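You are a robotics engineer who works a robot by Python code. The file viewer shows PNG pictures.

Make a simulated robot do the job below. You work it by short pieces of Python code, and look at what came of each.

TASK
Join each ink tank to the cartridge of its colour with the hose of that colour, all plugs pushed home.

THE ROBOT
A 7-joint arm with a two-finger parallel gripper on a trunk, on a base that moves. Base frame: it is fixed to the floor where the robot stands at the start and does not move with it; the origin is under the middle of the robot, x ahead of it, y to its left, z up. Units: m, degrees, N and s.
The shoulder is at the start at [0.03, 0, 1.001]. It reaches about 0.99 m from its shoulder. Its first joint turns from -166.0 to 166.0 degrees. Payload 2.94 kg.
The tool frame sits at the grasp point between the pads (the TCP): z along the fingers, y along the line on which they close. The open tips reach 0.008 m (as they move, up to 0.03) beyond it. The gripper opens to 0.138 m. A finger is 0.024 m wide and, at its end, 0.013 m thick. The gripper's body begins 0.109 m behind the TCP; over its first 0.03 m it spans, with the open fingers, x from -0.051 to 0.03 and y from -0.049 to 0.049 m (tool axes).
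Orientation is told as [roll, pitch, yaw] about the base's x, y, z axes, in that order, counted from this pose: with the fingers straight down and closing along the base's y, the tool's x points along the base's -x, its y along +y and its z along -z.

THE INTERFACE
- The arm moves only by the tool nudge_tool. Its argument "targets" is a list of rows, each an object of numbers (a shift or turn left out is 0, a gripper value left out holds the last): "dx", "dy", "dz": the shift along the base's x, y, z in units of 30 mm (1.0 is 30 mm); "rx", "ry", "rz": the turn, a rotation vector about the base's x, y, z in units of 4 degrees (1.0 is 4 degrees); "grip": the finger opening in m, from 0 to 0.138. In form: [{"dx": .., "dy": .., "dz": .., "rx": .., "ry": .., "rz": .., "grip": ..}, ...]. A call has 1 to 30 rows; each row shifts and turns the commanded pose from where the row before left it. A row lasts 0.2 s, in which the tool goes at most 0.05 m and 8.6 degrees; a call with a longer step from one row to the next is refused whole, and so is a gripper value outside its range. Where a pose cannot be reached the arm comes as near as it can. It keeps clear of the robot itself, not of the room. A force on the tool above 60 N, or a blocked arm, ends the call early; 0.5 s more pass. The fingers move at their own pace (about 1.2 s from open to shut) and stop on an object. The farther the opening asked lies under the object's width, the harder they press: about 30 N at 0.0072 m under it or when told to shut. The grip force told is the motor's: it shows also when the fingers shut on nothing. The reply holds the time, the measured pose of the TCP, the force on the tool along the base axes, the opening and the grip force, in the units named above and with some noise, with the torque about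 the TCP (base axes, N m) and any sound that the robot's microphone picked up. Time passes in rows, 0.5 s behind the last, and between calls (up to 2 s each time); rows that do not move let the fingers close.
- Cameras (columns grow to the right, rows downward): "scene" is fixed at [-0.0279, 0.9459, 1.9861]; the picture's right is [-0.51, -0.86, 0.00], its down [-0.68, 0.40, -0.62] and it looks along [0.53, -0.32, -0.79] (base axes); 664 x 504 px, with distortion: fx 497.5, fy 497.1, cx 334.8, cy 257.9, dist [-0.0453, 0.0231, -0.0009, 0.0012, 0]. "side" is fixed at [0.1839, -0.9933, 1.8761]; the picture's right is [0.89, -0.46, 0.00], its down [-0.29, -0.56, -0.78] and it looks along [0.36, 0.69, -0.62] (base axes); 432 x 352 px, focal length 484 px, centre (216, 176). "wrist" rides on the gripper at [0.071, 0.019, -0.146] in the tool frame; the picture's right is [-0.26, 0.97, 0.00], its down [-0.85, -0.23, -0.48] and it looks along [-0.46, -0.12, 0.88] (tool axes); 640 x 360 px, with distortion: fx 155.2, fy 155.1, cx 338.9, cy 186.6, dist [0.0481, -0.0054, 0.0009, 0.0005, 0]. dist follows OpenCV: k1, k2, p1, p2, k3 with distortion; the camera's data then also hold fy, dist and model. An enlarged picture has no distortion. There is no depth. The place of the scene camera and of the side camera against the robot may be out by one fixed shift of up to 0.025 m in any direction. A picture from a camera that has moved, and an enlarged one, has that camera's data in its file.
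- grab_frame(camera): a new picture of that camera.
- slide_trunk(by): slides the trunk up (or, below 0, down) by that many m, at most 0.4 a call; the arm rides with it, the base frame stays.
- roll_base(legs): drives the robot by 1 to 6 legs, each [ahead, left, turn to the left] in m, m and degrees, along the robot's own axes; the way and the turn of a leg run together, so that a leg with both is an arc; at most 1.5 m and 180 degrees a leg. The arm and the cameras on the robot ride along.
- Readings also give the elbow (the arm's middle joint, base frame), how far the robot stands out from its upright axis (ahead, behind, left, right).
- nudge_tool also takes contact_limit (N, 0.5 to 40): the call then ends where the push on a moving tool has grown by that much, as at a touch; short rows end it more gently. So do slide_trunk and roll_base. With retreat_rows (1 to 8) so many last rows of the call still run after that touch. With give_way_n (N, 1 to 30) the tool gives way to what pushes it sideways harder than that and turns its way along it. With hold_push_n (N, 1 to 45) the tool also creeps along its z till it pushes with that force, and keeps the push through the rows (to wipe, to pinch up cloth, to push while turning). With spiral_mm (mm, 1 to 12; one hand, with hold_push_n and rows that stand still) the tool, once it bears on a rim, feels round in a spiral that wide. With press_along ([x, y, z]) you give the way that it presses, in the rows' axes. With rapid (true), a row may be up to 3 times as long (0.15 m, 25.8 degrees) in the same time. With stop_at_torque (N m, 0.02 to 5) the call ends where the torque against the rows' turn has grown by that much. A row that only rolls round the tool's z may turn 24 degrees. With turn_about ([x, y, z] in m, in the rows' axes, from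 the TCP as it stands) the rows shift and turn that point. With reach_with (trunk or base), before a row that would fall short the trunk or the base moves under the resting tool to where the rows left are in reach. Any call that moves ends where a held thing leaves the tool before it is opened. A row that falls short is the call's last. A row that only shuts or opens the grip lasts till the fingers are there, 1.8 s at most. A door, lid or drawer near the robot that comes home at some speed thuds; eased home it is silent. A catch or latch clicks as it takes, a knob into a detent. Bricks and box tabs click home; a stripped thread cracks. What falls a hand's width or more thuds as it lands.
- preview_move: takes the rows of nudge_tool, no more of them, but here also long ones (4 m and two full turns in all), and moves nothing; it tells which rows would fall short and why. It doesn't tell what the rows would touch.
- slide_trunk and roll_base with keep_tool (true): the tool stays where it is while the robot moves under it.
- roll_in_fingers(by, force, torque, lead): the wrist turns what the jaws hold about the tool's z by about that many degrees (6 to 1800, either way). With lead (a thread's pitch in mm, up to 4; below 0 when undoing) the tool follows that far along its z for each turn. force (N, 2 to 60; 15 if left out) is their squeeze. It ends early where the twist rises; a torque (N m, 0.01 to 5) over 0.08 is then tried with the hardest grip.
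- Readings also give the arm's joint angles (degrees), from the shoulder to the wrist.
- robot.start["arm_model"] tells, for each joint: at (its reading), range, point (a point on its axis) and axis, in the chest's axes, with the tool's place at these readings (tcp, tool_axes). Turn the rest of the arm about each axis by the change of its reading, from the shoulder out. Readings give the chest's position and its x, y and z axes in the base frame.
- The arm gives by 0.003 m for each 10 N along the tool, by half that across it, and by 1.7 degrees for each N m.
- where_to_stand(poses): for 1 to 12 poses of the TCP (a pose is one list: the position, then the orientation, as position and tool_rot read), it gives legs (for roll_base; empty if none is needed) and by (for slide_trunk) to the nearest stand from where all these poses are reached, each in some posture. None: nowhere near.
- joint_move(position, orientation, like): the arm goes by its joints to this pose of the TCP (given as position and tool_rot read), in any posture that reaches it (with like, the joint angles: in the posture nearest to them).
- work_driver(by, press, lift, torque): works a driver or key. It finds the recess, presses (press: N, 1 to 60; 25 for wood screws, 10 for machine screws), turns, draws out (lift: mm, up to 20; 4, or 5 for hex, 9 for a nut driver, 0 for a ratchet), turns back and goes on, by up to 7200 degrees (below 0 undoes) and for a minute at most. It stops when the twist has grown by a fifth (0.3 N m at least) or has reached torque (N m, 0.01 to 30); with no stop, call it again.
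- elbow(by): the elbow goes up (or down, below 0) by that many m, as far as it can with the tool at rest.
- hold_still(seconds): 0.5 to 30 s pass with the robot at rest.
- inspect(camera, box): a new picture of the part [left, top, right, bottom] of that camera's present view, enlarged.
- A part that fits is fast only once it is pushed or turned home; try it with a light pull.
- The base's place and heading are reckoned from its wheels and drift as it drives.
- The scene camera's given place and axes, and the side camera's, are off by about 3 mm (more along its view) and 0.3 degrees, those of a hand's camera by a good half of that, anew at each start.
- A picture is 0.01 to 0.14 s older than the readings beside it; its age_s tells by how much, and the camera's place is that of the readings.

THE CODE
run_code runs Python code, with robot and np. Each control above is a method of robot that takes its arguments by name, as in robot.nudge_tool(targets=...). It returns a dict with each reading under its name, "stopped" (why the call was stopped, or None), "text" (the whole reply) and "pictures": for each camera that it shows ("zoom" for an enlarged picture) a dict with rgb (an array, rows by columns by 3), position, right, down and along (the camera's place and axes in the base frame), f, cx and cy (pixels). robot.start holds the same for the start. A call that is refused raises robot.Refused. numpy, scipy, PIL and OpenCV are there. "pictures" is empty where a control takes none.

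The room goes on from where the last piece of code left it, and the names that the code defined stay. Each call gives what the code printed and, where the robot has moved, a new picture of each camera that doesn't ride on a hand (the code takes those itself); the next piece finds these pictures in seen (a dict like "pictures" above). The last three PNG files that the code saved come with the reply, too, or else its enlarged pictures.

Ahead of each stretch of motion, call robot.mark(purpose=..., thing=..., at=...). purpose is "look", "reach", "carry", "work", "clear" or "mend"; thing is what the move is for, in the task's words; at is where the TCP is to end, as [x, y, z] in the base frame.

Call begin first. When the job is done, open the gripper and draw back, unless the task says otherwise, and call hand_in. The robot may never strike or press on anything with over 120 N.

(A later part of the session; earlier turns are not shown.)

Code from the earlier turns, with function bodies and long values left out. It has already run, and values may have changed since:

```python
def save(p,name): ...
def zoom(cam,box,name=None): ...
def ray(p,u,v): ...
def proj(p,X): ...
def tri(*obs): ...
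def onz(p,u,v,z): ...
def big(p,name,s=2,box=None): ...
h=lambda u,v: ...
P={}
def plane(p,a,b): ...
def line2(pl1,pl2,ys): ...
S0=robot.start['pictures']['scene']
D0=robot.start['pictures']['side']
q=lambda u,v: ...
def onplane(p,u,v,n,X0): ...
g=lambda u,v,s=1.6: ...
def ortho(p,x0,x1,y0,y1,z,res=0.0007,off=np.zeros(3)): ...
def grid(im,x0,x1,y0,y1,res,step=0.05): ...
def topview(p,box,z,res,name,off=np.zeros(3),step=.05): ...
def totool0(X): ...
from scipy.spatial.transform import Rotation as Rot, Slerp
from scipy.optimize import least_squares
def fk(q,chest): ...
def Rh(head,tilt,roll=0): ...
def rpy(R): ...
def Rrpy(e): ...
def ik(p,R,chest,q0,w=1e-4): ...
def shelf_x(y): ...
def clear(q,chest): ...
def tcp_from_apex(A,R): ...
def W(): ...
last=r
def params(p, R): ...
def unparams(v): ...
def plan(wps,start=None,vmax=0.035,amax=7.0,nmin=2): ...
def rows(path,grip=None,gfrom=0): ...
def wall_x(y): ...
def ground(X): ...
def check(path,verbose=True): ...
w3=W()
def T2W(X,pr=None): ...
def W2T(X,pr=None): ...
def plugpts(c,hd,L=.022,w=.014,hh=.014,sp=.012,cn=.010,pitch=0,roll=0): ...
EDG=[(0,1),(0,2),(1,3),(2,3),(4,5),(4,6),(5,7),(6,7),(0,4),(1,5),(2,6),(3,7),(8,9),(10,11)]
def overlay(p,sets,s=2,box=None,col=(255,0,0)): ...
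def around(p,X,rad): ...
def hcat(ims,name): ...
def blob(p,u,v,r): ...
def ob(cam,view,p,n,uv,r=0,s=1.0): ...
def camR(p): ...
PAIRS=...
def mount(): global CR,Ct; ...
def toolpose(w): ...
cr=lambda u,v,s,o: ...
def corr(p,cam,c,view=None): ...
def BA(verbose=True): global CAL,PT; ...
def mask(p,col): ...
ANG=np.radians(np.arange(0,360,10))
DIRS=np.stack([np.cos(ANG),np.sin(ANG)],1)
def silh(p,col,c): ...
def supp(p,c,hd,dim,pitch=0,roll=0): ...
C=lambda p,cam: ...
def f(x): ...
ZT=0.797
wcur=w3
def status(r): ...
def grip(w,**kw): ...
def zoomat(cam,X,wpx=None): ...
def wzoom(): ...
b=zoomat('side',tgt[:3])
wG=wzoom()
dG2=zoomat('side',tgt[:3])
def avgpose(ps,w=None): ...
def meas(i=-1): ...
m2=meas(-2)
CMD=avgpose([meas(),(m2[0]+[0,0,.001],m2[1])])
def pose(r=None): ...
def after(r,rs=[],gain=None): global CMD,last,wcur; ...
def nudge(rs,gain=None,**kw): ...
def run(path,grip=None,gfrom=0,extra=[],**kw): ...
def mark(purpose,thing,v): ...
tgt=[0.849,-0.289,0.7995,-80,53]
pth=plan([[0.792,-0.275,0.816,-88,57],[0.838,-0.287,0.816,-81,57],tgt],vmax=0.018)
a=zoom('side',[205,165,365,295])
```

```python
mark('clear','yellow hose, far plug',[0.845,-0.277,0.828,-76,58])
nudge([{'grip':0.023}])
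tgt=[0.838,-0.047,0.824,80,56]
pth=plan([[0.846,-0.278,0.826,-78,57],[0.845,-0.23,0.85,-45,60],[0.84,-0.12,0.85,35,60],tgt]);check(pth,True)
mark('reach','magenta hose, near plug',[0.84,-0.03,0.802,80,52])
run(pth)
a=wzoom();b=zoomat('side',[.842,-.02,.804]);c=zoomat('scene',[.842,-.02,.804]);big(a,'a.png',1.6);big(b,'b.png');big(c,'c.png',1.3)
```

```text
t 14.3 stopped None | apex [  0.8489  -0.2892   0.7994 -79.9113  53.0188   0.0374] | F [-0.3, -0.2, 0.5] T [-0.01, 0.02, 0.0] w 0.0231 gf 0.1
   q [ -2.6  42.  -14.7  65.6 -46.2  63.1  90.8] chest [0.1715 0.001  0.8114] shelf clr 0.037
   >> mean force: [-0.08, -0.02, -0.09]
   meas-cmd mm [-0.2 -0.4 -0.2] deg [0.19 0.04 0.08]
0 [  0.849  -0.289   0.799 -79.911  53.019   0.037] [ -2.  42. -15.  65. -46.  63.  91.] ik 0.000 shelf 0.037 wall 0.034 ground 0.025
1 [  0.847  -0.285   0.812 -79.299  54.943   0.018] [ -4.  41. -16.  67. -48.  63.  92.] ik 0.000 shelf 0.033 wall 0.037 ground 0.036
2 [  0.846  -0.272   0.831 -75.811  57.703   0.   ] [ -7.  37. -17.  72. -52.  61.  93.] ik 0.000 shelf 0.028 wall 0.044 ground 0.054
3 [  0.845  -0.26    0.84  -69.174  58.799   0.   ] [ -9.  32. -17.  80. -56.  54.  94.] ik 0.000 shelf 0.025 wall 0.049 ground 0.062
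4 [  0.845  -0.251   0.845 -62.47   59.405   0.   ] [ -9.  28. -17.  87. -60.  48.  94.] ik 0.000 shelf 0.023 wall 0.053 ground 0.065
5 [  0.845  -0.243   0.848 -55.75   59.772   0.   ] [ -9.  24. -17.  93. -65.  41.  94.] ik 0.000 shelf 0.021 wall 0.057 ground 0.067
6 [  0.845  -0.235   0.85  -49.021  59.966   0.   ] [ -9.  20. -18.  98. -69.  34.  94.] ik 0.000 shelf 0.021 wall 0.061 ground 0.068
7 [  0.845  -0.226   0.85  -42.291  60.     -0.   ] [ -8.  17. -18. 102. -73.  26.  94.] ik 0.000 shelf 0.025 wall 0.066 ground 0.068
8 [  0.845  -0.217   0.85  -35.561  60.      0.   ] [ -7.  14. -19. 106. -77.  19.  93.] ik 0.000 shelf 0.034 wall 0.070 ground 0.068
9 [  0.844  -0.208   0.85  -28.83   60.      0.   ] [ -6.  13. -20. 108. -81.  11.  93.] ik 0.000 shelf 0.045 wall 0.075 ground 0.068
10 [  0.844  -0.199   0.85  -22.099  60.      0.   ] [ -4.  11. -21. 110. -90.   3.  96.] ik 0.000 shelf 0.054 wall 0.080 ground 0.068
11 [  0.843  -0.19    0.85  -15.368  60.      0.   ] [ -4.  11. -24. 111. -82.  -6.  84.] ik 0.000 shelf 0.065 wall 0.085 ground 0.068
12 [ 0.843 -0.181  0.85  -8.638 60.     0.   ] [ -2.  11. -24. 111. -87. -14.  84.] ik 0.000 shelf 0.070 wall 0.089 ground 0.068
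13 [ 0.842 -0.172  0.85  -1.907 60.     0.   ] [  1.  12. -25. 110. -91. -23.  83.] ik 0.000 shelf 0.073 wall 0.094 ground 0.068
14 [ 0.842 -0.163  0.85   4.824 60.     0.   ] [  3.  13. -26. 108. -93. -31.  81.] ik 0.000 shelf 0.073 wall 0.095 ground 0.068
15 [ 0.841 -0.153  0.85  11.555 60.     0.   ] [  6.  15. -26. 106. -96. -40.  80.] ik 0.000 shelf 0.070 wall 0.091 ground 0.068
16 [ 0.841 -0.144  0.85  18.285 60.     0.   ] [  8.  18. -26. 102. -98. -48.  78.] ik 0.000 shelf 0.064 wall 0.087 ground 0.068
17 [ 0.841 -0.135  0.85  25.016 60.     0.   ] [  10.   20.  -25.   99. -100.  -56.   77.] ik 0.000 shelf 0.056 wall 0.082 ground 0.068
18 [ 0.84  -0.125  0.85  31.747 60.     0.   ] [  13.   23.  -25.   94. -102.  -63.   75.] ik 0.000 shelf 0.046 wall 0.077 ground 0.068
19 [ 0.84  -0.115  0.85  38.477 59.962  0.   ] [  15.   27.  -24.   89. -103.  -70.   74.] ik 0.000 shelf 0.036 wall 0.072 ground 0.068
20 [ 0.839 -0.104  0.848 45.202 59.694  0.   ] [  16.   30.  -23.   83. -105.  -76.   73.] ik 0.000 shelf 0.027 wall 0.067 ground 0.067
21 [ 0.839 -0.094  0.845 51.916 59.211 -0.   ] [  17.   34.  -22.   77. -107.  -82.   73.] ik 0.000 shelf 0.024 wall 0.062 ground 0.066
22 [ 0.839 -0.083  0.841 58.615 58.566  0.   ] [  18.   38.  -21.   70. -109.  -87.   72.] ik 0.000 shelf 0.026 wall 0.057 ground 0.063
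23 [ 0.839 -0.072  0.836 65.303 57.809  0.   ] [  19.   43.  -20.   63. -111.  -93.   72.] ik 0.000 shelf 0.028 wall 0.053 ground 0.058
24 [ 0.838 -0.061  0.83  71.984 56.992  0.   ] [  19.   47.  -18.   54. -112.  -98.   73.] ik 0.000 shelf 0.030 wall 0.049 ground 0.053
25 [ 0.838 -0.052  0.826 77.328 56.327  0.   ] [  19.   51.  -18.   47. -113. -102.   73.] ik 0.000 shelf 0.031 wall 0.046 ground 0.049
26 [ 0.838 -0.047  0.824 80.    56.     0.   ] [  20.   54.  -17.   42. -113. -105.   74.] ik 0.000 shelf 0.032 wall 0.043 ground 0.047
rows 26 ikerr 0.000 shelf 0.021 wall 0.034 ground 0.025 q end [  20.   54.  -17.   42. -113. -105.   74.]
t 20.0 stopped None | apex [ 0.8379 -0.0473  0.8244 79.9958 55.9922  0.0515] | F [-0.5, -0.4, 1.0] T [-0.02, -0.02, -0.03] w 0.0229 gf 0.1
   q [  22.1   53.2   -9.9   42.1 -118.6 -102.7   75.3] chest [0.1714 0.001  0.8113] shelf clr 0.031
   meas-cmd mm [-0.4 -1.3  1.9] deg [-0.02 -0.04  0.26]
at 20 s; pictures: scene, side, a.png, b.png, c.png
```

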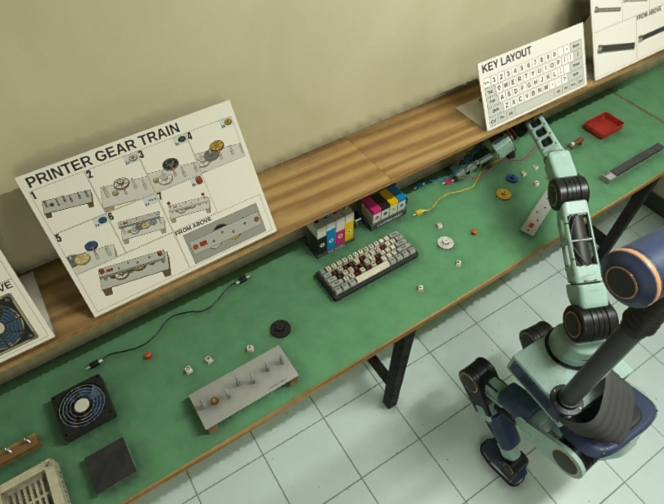

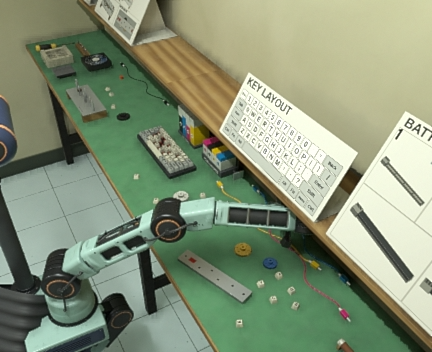

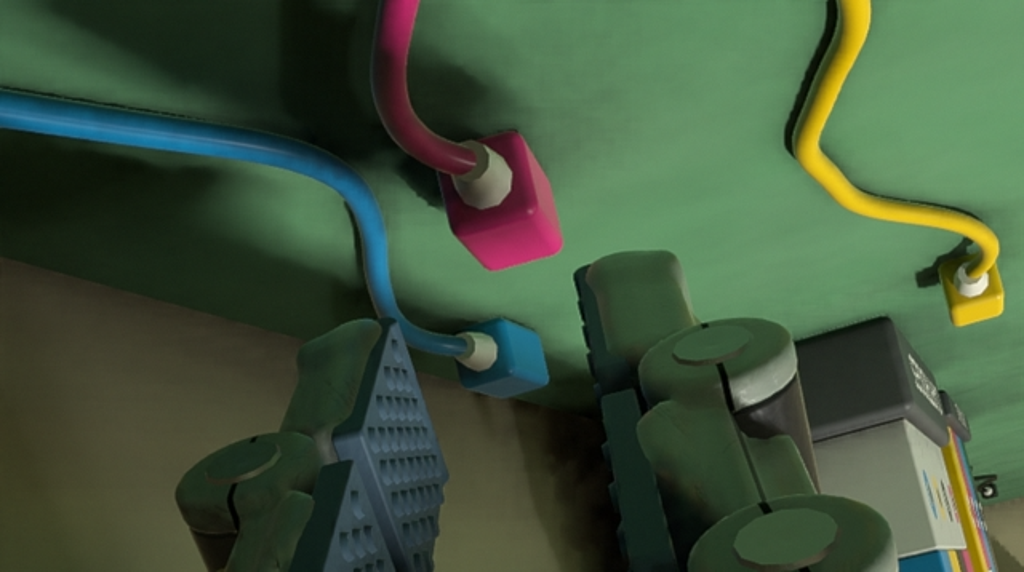

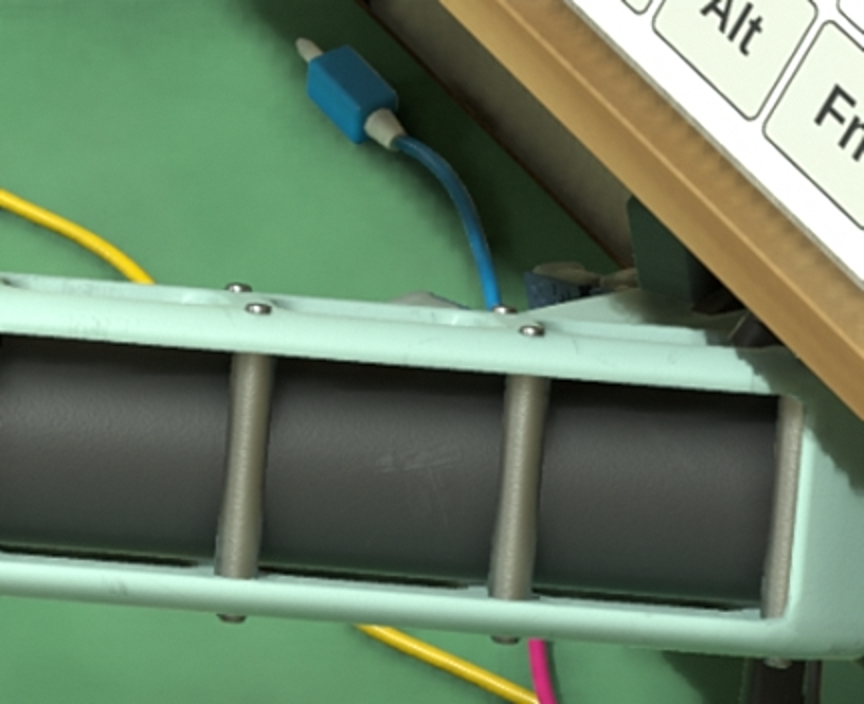

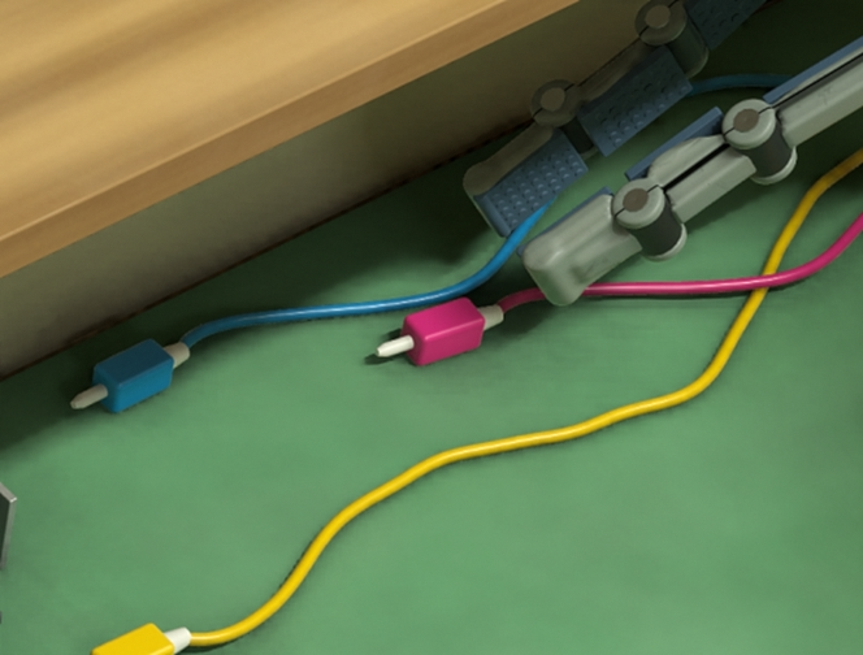

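```python
mount();print(Ct);Ct=np.array([0.0706,0.019,-0.1459])
def fixw(p,pr=None):
    P_,R=pr or pose();M=R@CR;d=dict(p);d.update(position=P_+R@Ct,right=M[:,0],down=M[:,1],along=M[:,2]);return d
def pads(w,pr=None):
    return T2W(np.array([[sx*.012,sy*w/2,z] for sy in(-1,1) for sx,z in((1,0),(1,.0295),(-1,.0295),(-1,0))]),pr)
PE=[(0,1),(1,2),(2,3),(4,5),(5,6),(6,7)]
DIM=np.array([.024,.0135,.0135,.0023])
def fitplug(views,col,c0,hd0,zsig=1.0,shs=None,pitch=False,pr=True):
    c0=np.array(c0,float);S=[silh(p,col,c0) for p in views];shs=shs or [.5]+[3]*(len(views)-1)
    def f(x):
        sh=x[5:].reshape(-1,2)
        return np.concatenate([(supp(p,c0+x[:3]*1e-3,x[3],DIM,x[4])+DIRS@d-s) for p,s,d in zip(views,S,sh)]+[(sh/np.array(shs)[:,None]).ravel()*.7,[x[2]/zsig*.7,x[4]/(10 if pitch else .2)]])
    x=np.r_[0,0,0,hd0,0,np.zeros(2*len(views))]
    x=least_squares(f,x,loss='soft_l1',f_scale=1).x
    s=least_squares(f,x,loss='cauchy',f_scale=.8);x=s.x
    if pr:print('plug',(c0+x[:3]*1e-3).round(4),'hd %.1f pitch %.1f'%(x[3],x[4]),'shifts',x[5:].round(1),'med res',np.median(np.abs(s.fun[:36*len(views)].reshape(-1,36)),1).round(2))
    return c0+x[:3]*1e-3,x[3],x[4]
def show(views,c,hd,name='a.png',pitch=0,rad=75,s=3.6,extra=[]):
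    M=plugpts(c,hd,.023,.0128,.0128,sp=.0135,pitch=pitch)
    hcat([overlay(p,[(M,EDG),(pads(last['width']),PE)]+extra,s,around(p,c,rad)) for p in views],name)
w4=fixw(a);s4=c
V=[C(w4,'wrist'),C(s4,'scene')]
cM1,hM1,_=fitplug(V,'m',[.841,-.023,.804],80)
show(V,cM1,hM1,rad=115,s=3)
print('blue hose',[onz(V[1],*g(*u,1.3),.7995).round(4) for u in[(380,307),(420,302),(450,295),(480,278),(500,258)]])
print('blue hose w',[onz(V[0],*g(*u),.7995).round(4) for u in[(380,285),(374,240),(360,200),(325,167)]])
```

```text
[ 0.0701  0.0193 -0.1458]
plug [0.8489 0.0116 0.8   ] hd 75.9 pitch -14.8 shifts [  0.   -0.   74.8 -22.4] med res [2.06 1.59]
blue hose [array([ 0.8631, -0.0132,  0.7995]), array([ 0.8582, -0.0259,  0.7995]), array([ 0.8558, -0.0364,  0.7995]), array([ 0.8572, -0.0499,  0.7995]), array([ 0.8613, -0.0616,  0.7995])]
blue hose w [array([0.8743, 0.0138, 0.7995]), array([ 0.8646, -0.0103,  0.7995]), array([ 0.8584, -0.0291,  0.7995]), array([ 0.8563, -0.045 ,  0.7995])]
at 20 s; pictures: a.png
```

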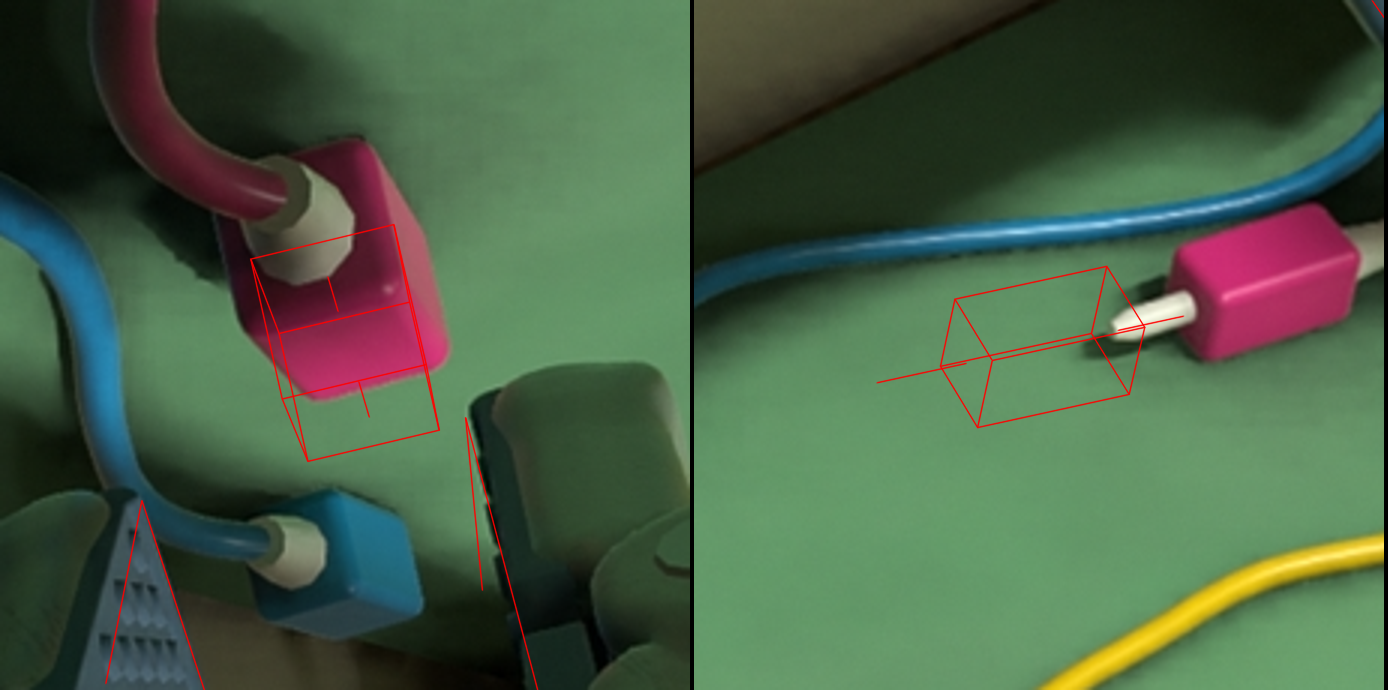

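```python
def fitplug(views,col,c0,hd0,zsig=1.0,pitch=False,pr=True):
    c0=np.array(c0,float);S=[silh(p,col,c0) for p in views]
    isw=[np.linalg.norm(p['position']-c0)<.5 for p in views];shs=np.array([1. if w else 2.5 for w in isw])
    wt=[np.where((ANG<=np.radians(171))|(ANG>=np.radians(339)),1,0.) if w else np.ones(36) for w in isw]
    def f(x,k):
        sh=x[5:].reshape(-1,2)
        e=np.concatenate([w*(supp(p,c0+x[:3]*1e-3,x[3],DIM,x[4])+DIRS@d-s) for p,s,d,w in zip(views,S,sh,wt)])
        e=np.sign(e)*k*np.sqrt(np.log1p((e/k)**2))
        return np.r_[e,(sh/shs[:,None]).ravel(),x[2]/zsig,x[4]/(10 if pitch else .2)]
    x=np.r_[0,0,0,hd0,0,np.zeros(2*len(views))]
    for k in(30,4,1):s=least_squares(f,x,args=(k,));x=s.x
    if pr:print('plug',(c0+x[:3]*1e-3).round(4),'hd %.1f pitch %.1f'%(x[3],x[4]),'shifts',x[5:].round(1),'res',np.percentile(np.abs(s.fun[:36*len(views)].reshape(-1,36)),75,axis=1).round(2))
    return c0+x[:3]*1e-3,x[3],x[4]
cM1,hM1,_=fitplug(V,'m',[.841,-.023,.804],80)
fitplug(V[1:],'m',[.841,-.023,.804],80)
show(V,cM1,hM1,rad=115,s=3)
hcat([overlay(V[1],[],5,[340,100,480,250]),overlay(V[1],[(pads(.023),PE)],5,[340,100,480,250])],'b.png')
hcat([np.dstack([mask(V[0],'m')*255]*3)],'c.png')
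```

```text
plug [ 0.8402 -0.0196  0.8032] hd 80.1 pitch -0.0 shifts [ 0.1 -0.4 -0.3 -2.9] res [0.84 1.35]
plug [ 0.841  -0.0204  0.8038] hd 85.5 pitch 0.0 shifts [0.  0.3] res [1.03]
at 20 s; pictures: a.png, b.png, c.png
```

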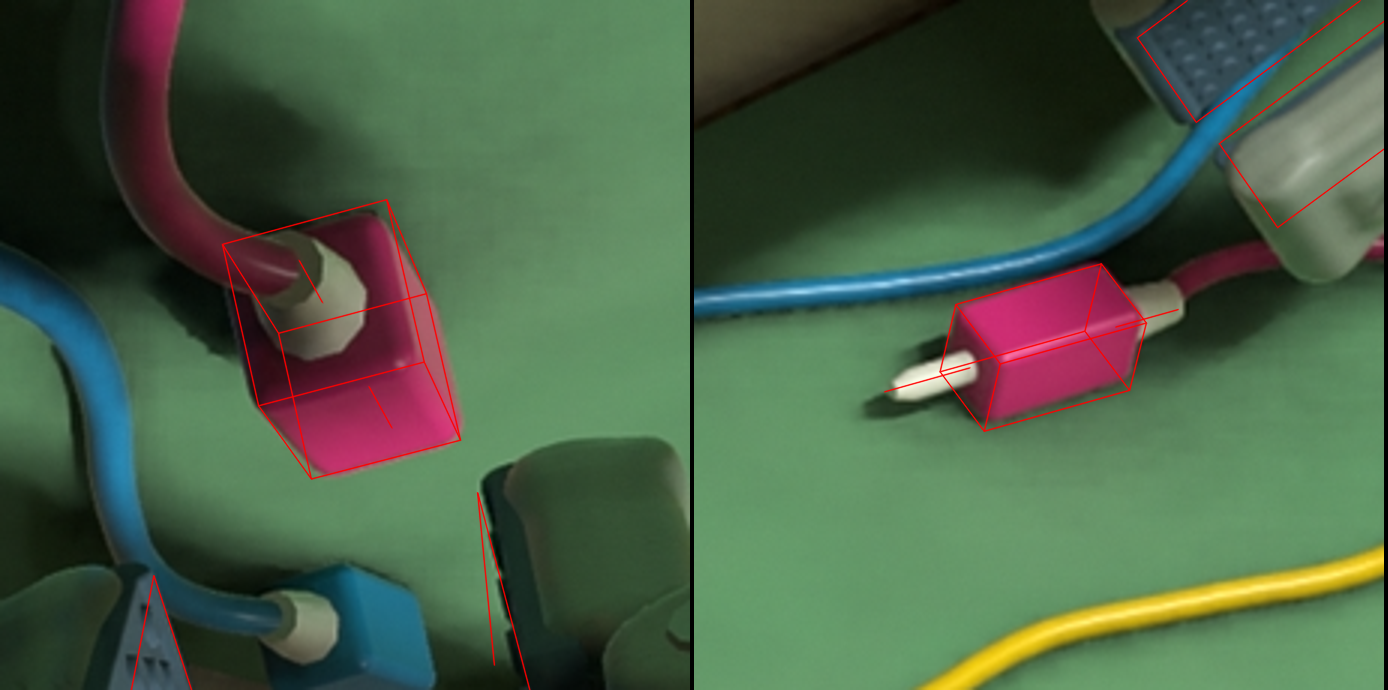

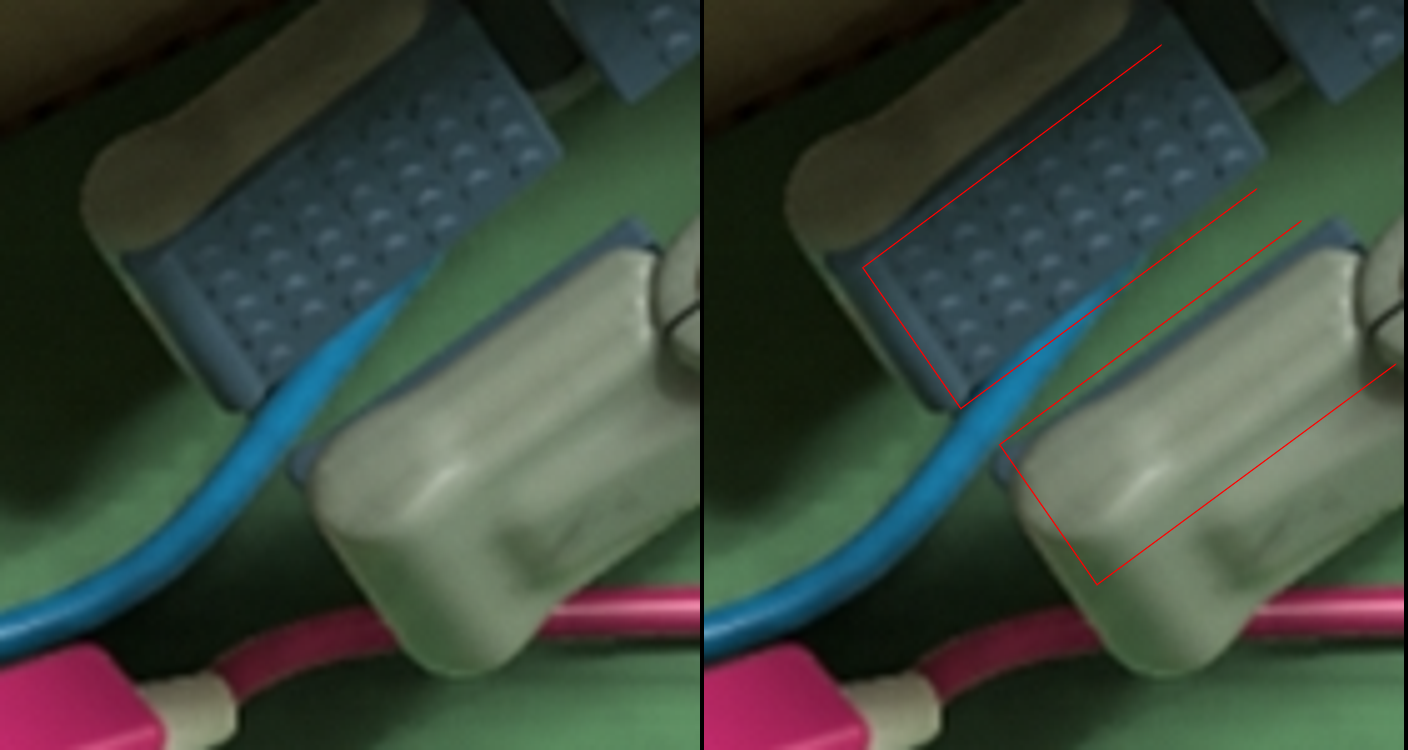

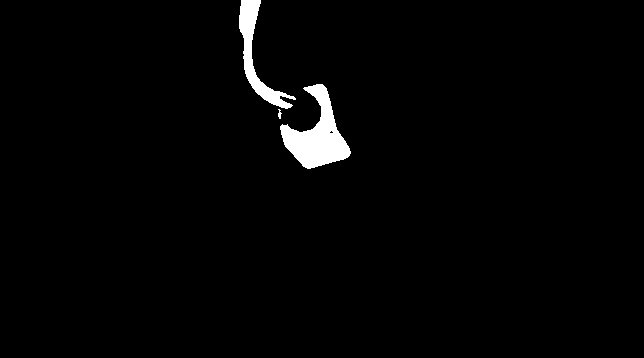

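```python
def gv(c,hd,z,lat=0,back=0.0055,tilt=52):
    d=np.array([np.cos(np.radians(hd)),np.sin(np.radians(hd))]);n=np.array([-d[1],d[0]])
    xy=np.array(c[:2])-d*back+n*lat
    return [xy[0],xy[1],z,hd,tilt]
cM1=np.array([.8405,-.0198,.8035])
pth=plan([gv(cM1,80,.813,.0015,.009,53),gv(cM1,80,.805,.002)],vmax=0.012)
pth+=[unparams(gv(cM1,80,.8035,.0065)),unparams(gv(cM1,80,.8015,.008)),unparams(gv(cM1,80,.7998,.008))]
check(pth,False)
run(pth,0.020)
def look(X,cams=('scene',)):
    out=[C(fixw(wzoom()),'wrist')]+[C(zoomat(c_,X),c_) for c_ in cams]
    return out
def showraw(V,X,name='a.png',rad=115,s=3,extra=[]):
    hcat([overlay(p,extra,s*(1 if p['rgb'].shape[1]>500 else 1.3),around(p,X,rad/(1 if p['rgb'].shape[1]>500 else 1.3))) for p in V],name)
V=look(cM1);showraw(V,cM1)
```

```text
rows 8 ikerr 0.000 shelf 0.030 wall 0.040 ground 0.026 q end [  18.   49.  -12.   52. -122.  -97.   71.]
t 21.9 stopped None | apex [ 0.8316 -0.0236  0.8001 79.9783 51.9904 -0.0127] | F [0.4, -0.6, 0.7] T [0.0, -0.02, 0.03] w 0.0198 gf 0.0
   q [  17.4   48.2  -12.    53.  -121.6  -96.7   71.1] chest [0.1715 0.001  0.8113] shelf clr 0.041
   meas-cmd mm [-0.4  1.2  1.3] deg [-0.11 -0.05 -0.06]
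at 22 s; pictures: scene, side, a.png
```

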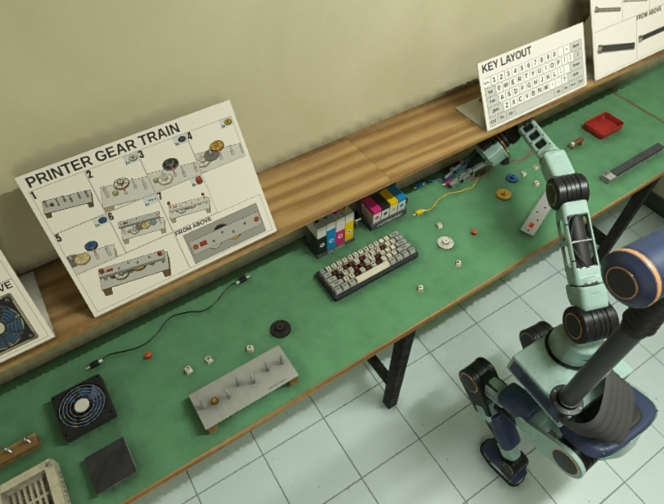

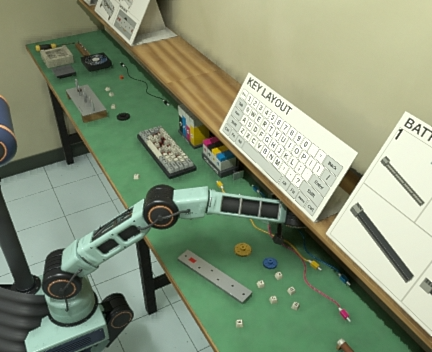

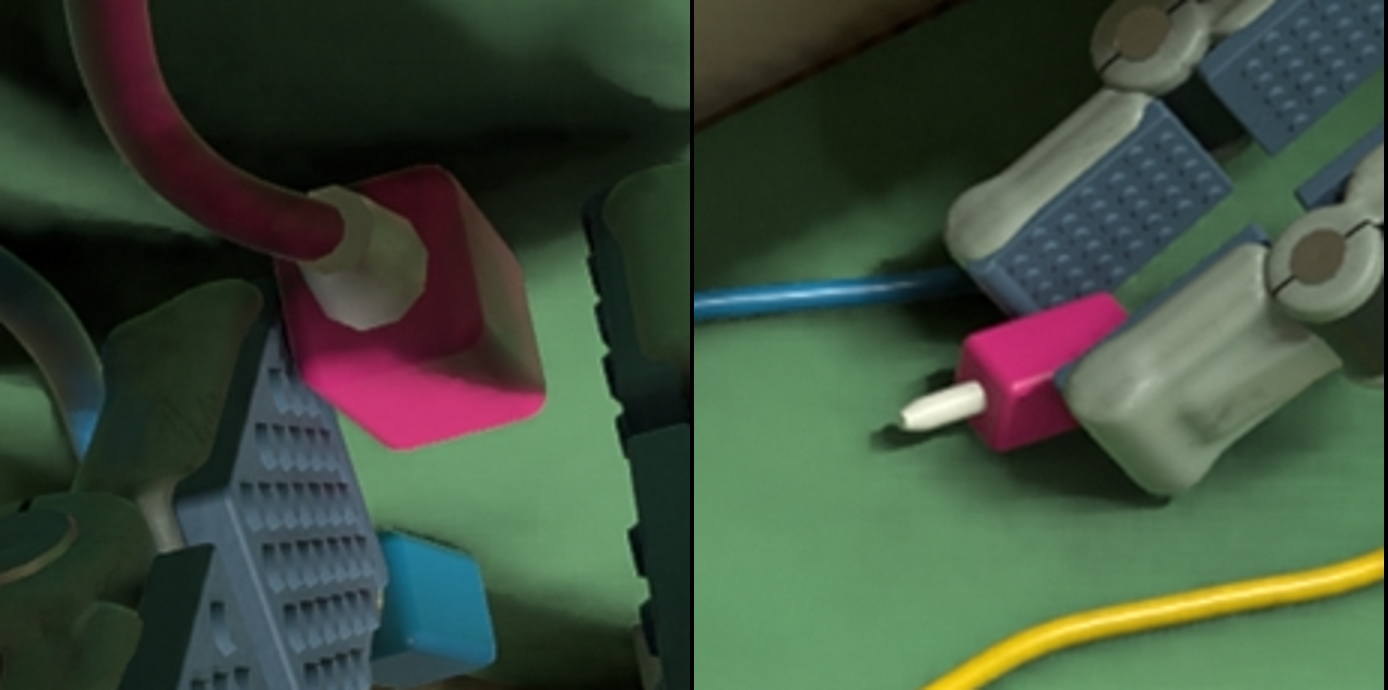

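```python
def close(dz=0):
    nudge([{'dz':dz/0.03,'grip':0.0},{'grip':0.0}] if dz else [{'grip':0.0}])
close(-0.001)
V=look(cM1)
cH,hH,pH=fitplug(V,'m',[.8325,-.018,.8035],80,pitch=True)
show(V,cH,hH,pitch=pH,rad=115,s=3)
print('plug centre in tool',W2T(cH))
for tl in(60,64,68):
    pth=plan([[0.825,-0.005,0.83,84,58],[0.775,0.09,0.862,80,tl],[0.742,0.20,0.882,58,tl],[0.745,0.33,0.885,22,tl-2],[0.738,0.44,0.868,4,54]])
    print(tl);check(pth,tl==64);print(robot.preview_move(targets=rows(pth))['text'])
```

```text
t 22.4 stopped None | apex [ 0.8317 -0.0236  0.7994 79.9605 51.978  -0.0064] | F [-1.2, -0.2, 0.3] T [0.02, 0.04, -0.01] w 0.0129 gf 29.5
   q [  17.5   48.5  -12.    52.7 -121.5  -96.8   71.1] chest [0.1715 0.001  0.8113] shelf clr 0.043
   meas-cmd mm [0.6 0.1 1.5] deg [-0.09 -0.06  0.03]
Traceback (most recent call last):
  File "code27", line 5, in <module>
    cH,hH,pH=fitplug(V,'m',[.8325,-.018,.8035],80,pitch=True)
             ~~~~~~~^^^^^^^^^^^^^^^^^^^^^^^^^^^^^^^^^^^^^^^^^
  File "code25", line 2, in fitplug
    c0=np.array(c0,float);S=[silh(p,col,c0) for p in views]
                             ~~~~^^^^^^^^^^
  File "code19", line 14, in silh
    n,lab,st,cen=cv2.connectedComponentsWithStats(o);i=1+np.argmax(st[1:,4])
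                                                         ~~~~~~~~~^^^^^^^^^^
ValueError: attempt to get argmax of an empty sequence
at 22 s; pictures: scene, side, 080_zoom.png, 081_zoom.png
```

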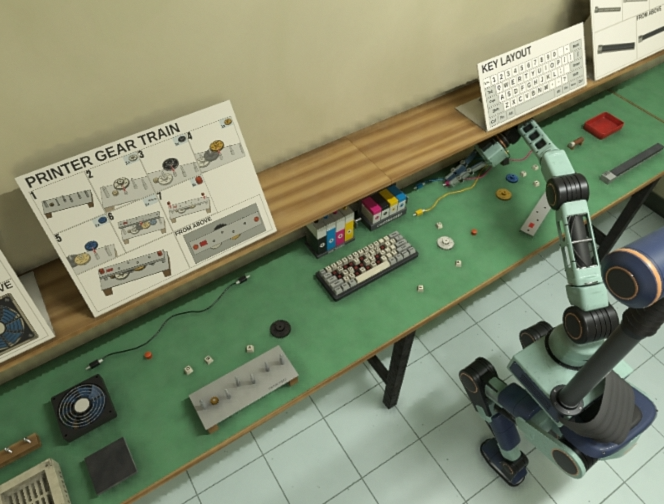

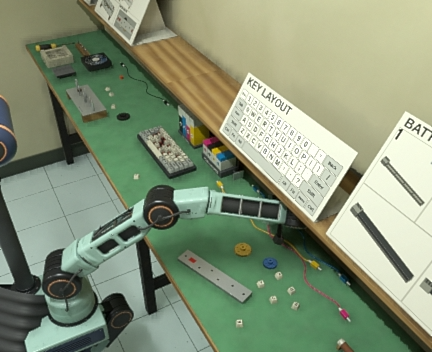

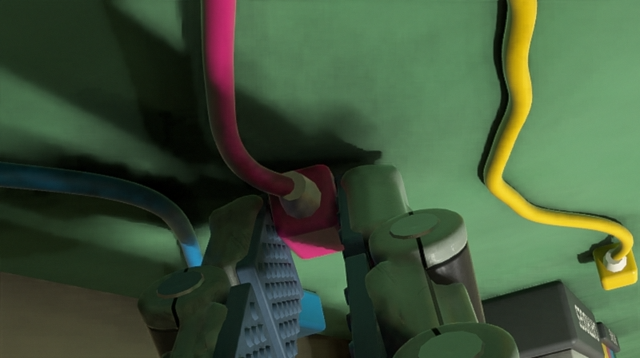

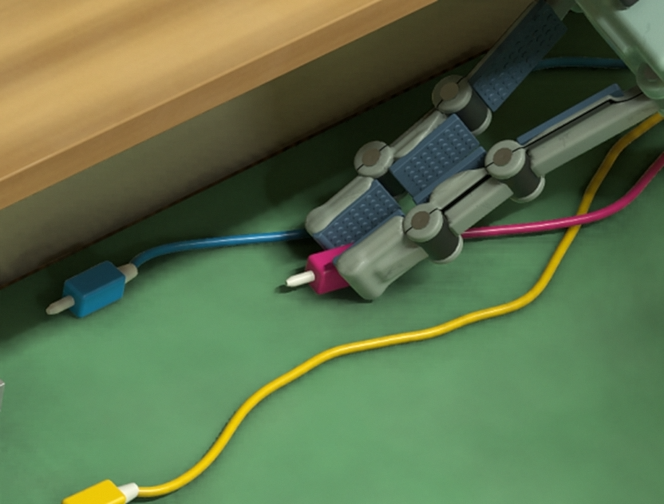

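```python
v=params(*CMD);d=np.array([np.cos(np.radians(v[3])),np.sin(np.radians(v[3])),0])
cH=np.r_[(v[:3]+d*.0055)[:2],.8035]
show(V,cH,v[3],rad=80,s=4.3)
print('plug centre in tool',W2T(cH))
for tl in(60,64,68):
    pth=plan([[0.825,-0.005,0.83,84,58],[0.775,0.09,0.862,80,tl],[0.742,0.20,0.882,58,tl],[0.745,0.33,0.885,22,tl-2],[0.738,0.44,0.868,4,54]])
    print(tl);check(pth,tl==64);print(robot.preview_move(targets=rows(pth))['text'])
```

```text
plug centre in tool [[ 0.0054 -0.      0.0313]]
60
rows 19 ikerr 0.000 shelf -0.000 wall 0.046 ground 0.025 q end [-34.  26.  29.  84. -70.  56.  87.]
would fall short: row 14, 15, 16, 17, 18 (row 14: joint 5 at its end (1 is at the shoulder); short by 0.015 m and 4.0 degrees; another posture of the arm reaches the last pose; with reach_with the robot looks for a place from which the rows are in reach)
64
0 [ 0.832 -0.024  0.799 79.96  51.978 -0.006] [  18.   49.  -12.   53. -122.  -97.   71.] ik 0.000 shelf 0.043 wall 0.046 ground 0.025
1 [ 0.83  -0.019  0.81  81.586 54.065 -0.004] [  18.   50.  -11.   50. -120.  -99.   72.] ik 0.000 shelf 0.040 wall 0.046 ground 0.034
2 [ 0.825 -0.004  0.831 83.999 58.165  0.   ] [  19.   50.   -9.   49. -118. -102.   72.] ik 0.000 shelf 0.034 wall 0.049 ground 0.053
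3 [ 0.81   0.024  0.845 83.409 61.151  0.   ] [  18.   44.   -8.   59. -117.  -99.   70.] ik 0.000 shelf 0.033 wall 0.064 ground 0.059
4 [ 0.794  0.052  0.853 82.213 63.007 -0.   ] [  16.   39.   -8.   69. -116.  -96.   67.] ik 0.000 shelf 0.033 wall 0.082 ground 0.061
5 [ 0.779  0.081  0.86  80.598 63.934  0.   ] [  14.   33.   -7.   78. -114.  -91.   66.] ik 0.000 shelf 0.030 wall 0.099 ground 0.065
6 [ 0.767  0.11   0.867 77.765 64.     0.   ] [  11.   27.   -7.   86. -113.  -86.   66.] ik 0.000 shelf 0.024 wall 0.111 ground 0.072
7 [ 0.756  0.139  0.873 72.403 64.     0.   ] [   8.   20.   -7.   95. -111.  -77.   67.] ik 0.000 shelf 0.017 wall 0.124 ground 0.078
8 [ 0.747  0.168  0.879 65.845 64.     0.   ] [   5.   14.   -5.  104. -107.  -67.   69.] ik 0.000 shelf 0.024 wall 0.136 ground 0.083
9 [ 0.742  0.195  0.882 59.232 64.     0.   ] [   2.    8.   -3.  111. -103.  -57.   71.] ik 0.000 shelf 0.045 wall 0.144 ground 0.087
10 [ 0.742  0.221  0.883 52.621 63.948  0.   ] [ -2.   4.  -0. 116. -99. -45.  73.] ik 0.000 shelf 0.065 wall 0.147 ground 0.088
11 [ 0.743  0.244  0.884 46.012 63.76   0.   ] [ -5.   1.   3. 119. -94. -33.  75.] ik 0.000 shelf 0.084 wall 0.150 ground 0.082
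12 [ 0.744  0.265  0.884 39.407 63.447  0.   ] [ -9.  -1.   7. 120. -88. -21.  77.] ik 0.000 shelf 0.100 wall 0.153 ground 0.058
13 [ 0.744  0.287  0.885 32.81  63.014  0.   ] [-13.  -1.  11. 120. -78.  -8.  74.] ik 0.000 shelf 0.111 wall 0.156 ground 0.059
14 [ 0.745  0.311  0.885 26.222 62.447  0.   ] [-17.   1.  16. 117. -96.   6.  99.] ik 0.000 shelf 0.128 wall 0.159 ground 0.059
15 [ 0.745  0.341  0.885 19.767 61.629  0.   ] [-21.   5.  20. 112. -83.  20.  91.] ik 0.000 shelf 0.131 wall 0.162 ground 0.060
16 [ 0.743  0.372  0.881 14.187 59.784  0.   ] [-26.  11.  23. 105. -77.  32.  89.] ik 0.000 shelf 0.129 wall 0.164 ground 0.057
17 [ 0.741  0.403  0.876  9.294 57.282  0.   ] [-31.  17.  24.  96. -72.  43.  88.] ik 0.000 shelf 0.123 wall 0.167 ground 0.053
18 [ 0.739  0.428  0.871  5.71  55.098  0.   ] [-34.  22.  25.  88. -70.  51.  87.] ik 0.000 shelf 0.117 wall 0.168 ground 0.049
19 [ 0.738  0.44   0.868  4.    54.     0.   ] [-36.  25.  26.  84. -69.  55.  86.] ik 0.000 shelf 0.114 wall 0.169 ground 0.048
rows 19 ikerr 0.000 shelf 0.017 wall 0.046 ground 0.025 q end [-36.  25.  26.  84. -69.  55.  86.]
would fall short: row 14 (row 14: the arm can't take that pose from this posture; short by 0.014 m and 3.0 degrees; another posture of the arm reaches the last pose; with reach_with the robot looks for a place from which the rows are in reach)
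68
rows 18 ikerr 0.000 shelf 0.035 wall 0.046 ground 0.025 q end [-36.  25.  26.  84. 111. -55. -94.]
every row is in reach
at 22 s; pictures: scene, side, a.png
```

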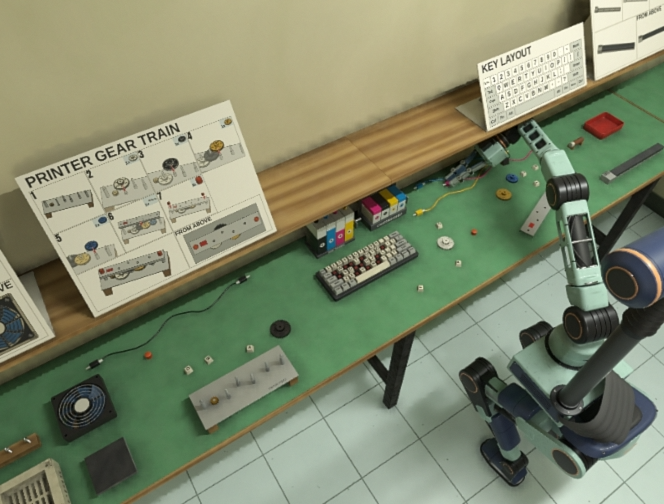

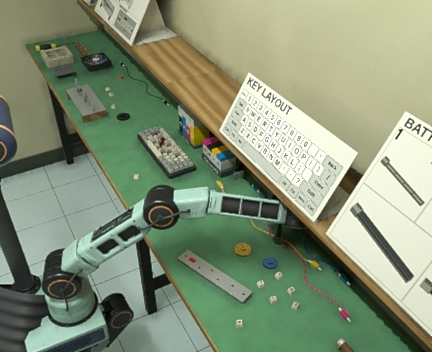

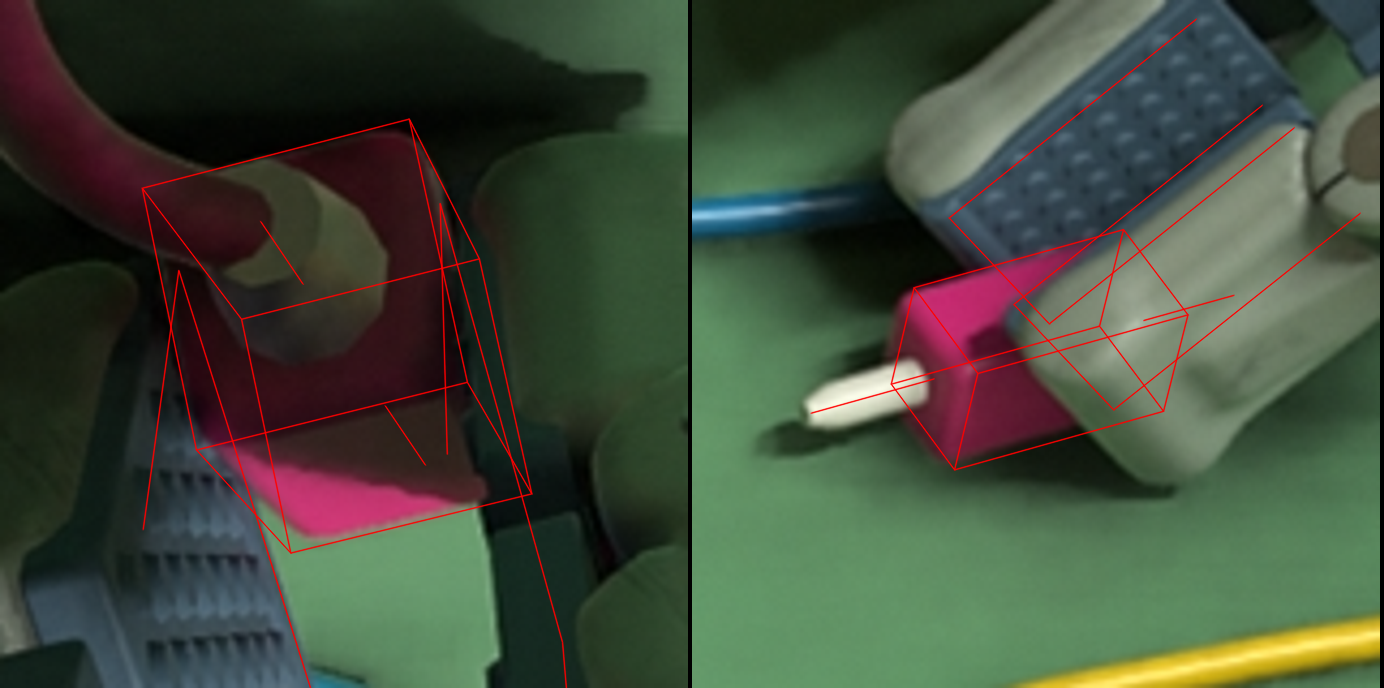

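```python
PORT={n:PT[n].copy() for n in P}
mark('carry','magenta hose, plug to the magenta tank',[0.771,0.446,0.8437,2.5,52])
pth=plan([[0.825,-0.005,0.83,84,58],[0.777,0.09,0.86,80,65],[0.742,0.20,0.882,60,66]],vmax=.03);check(pth,False)
run(pth)
def table(name='a.png',cam='side',box=None):
    a=zoom(cam,box or {'side':[150,120,370,299],'scene':[300,130,560,327]}[cam]);big(a,name,2.4 if cam=='side' else 1.6);return a
table();table('b.png','scene');
```

```text
rows 11 ikerr 0.000 shelf 0.026 wall 0.046 ground 0.025 q end [   2.    9.   -3.  112. -100.  -58.   68.]
t 25.7 stopped None | apex [ 0.7417  0.1999  0.8819 59.9817 65.9693 -0.0559] | F [0.5, 0.9, -1.0] T [-0.01, 0.01, -0.03] w 0.0129 gf 29.6
   q [   0.8    8.2   -4.3  112.2 -100.1  -57.7   67.8] chest [0.1714 0.001  0.8113] shelf clr 0.051
   meas-cmd mm [-1.4 -0.6 -0.6] deg [-0.09 -0.15 -0.28]
at 26 s; pictures: scene, side, a.png, b.png
```

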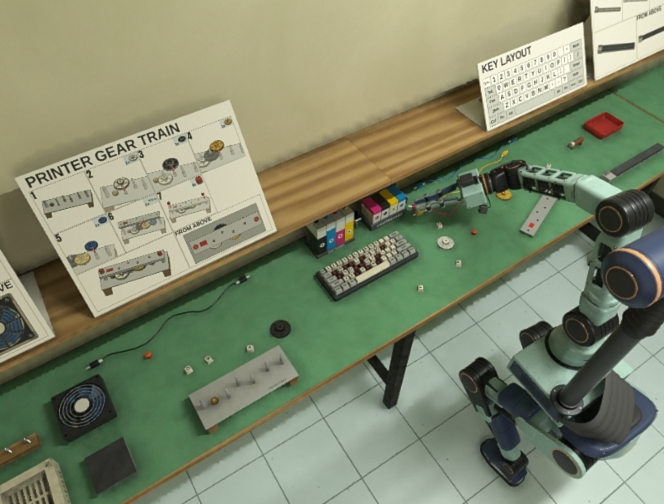

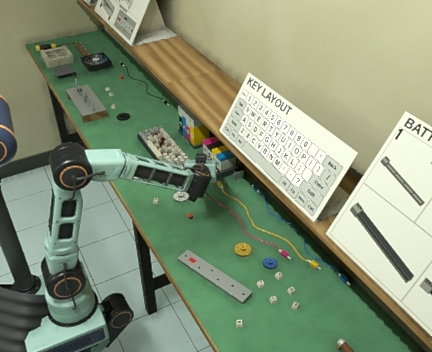

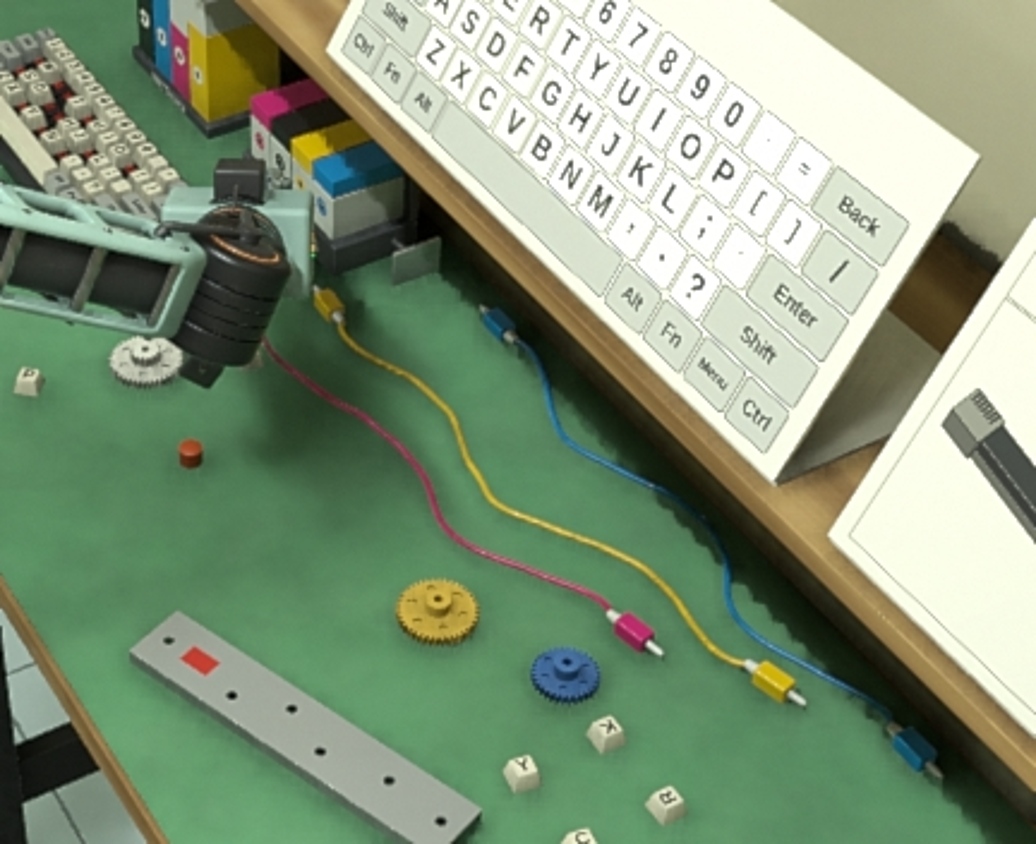

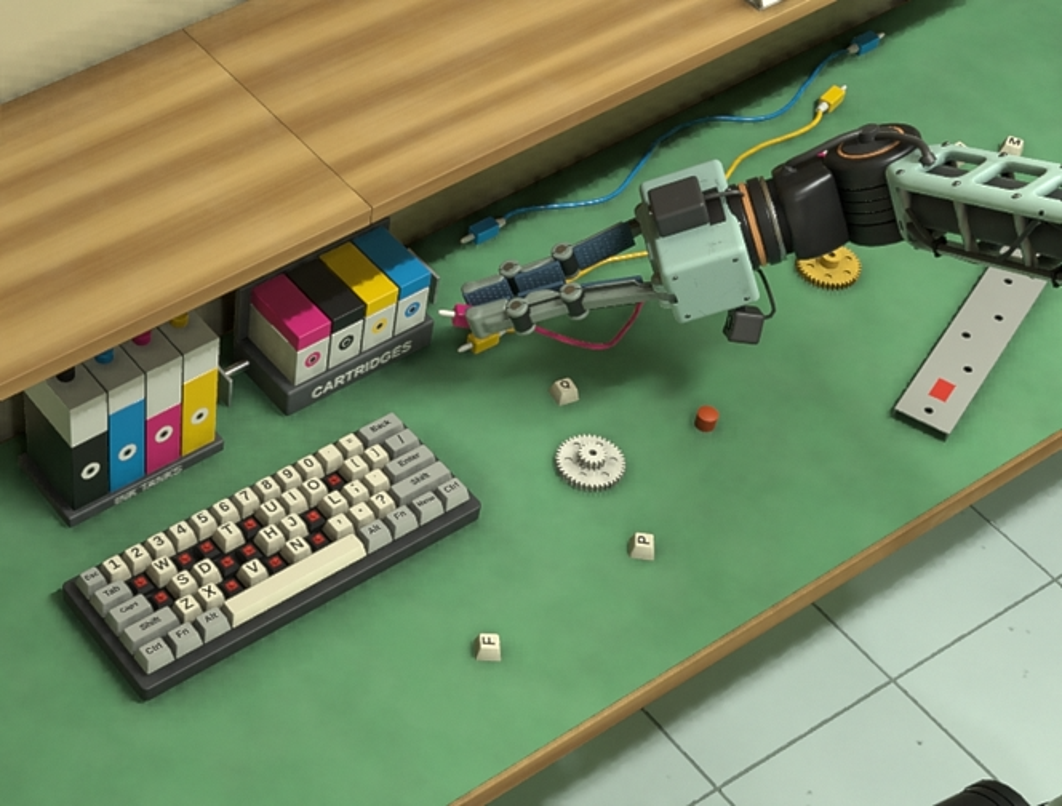

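```python
a=zoom('side',[170,140,370,303]);topview(C(a,'side'),(0.6,0.93,-0.4,0.3),0.80,0.0006,'a.png')
def jsim(path):
    q=np.array(last['joint angles'],float);ch=np.array(last['chest position']);Q=[]
    for p,R in path:
        q,e=ik(p,R,ch,q);Q.append(q)
    return np.array(Q)
for tl in(62,64,66,68,70,72,74,76):
    pth=plan([[0.765,0.30,0.895,62,(tl+66)/2],[0.748,0.41,0.89,48,tl],[0.745,0.447,0.877,22,(tl+54)/2],[0.738,0.446,0.858,4,54]],vmax=.03,amax=6)
    Q=jsim(pth);print(tl,len(pth),np.abs(np.diff(Q,axis=0)).max(0).round(0),Q[-1].round(0),robot.preview_move(targets=rows(pth))['text'][:150])
```

```text
62 18 [27. 26. 29.  4. 26. 26. 26.] [ -95.   84. -120.   91.  -90.  -65.  172.] would fall short: row 16 (row 16: joint 7 at its end (1 is at the shoulder); short by 0.005 m and 4.0 degrees; another posture of the arm reaches the 
64 18 [24.  3. 22.  4. 40. 14. 38.] [-48.  25.  10.  84. -63.  51.  85.] would fall short: row 16, 17 (row 16: joint 7 at its end (1 is at the shoulder); short by 0.005 m and 4.0 degrees; another posture of the arm reaches 
66 18 [24.  3. 21.  4. 17. 10. 10.] [-78.  28. -33.  84. -39.  40.  73.] every row is in reach
68 18 [26.  5. 24.  4. 21. 10. 15.] [-92.  35. -57.  84. -15.  35.  57.] every row is in reach
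70 18 [25.  6. 26.  5. 24.  9. 17.] [-97.  41. -68.  84.   3.  34.  45.] every row is in reach
72 18 [27.  8. 28.  5. 25.  8. 18.] [-100.   46.  -76.   84.   17.   35.   35.] every row is in reach
74 19 [26.  9. 27.  5. 24.  9. 17.] [-101.   52.  -84.   84.   31.   38.   26.] every row is in reach
76 19 [22.  4. 22.  5. 44.  8. 40.] [ -69.   26.  -19.   84.  132.  -43. -102.] every row is in reach
at 26 s; pictures: scene, side, a.png
```

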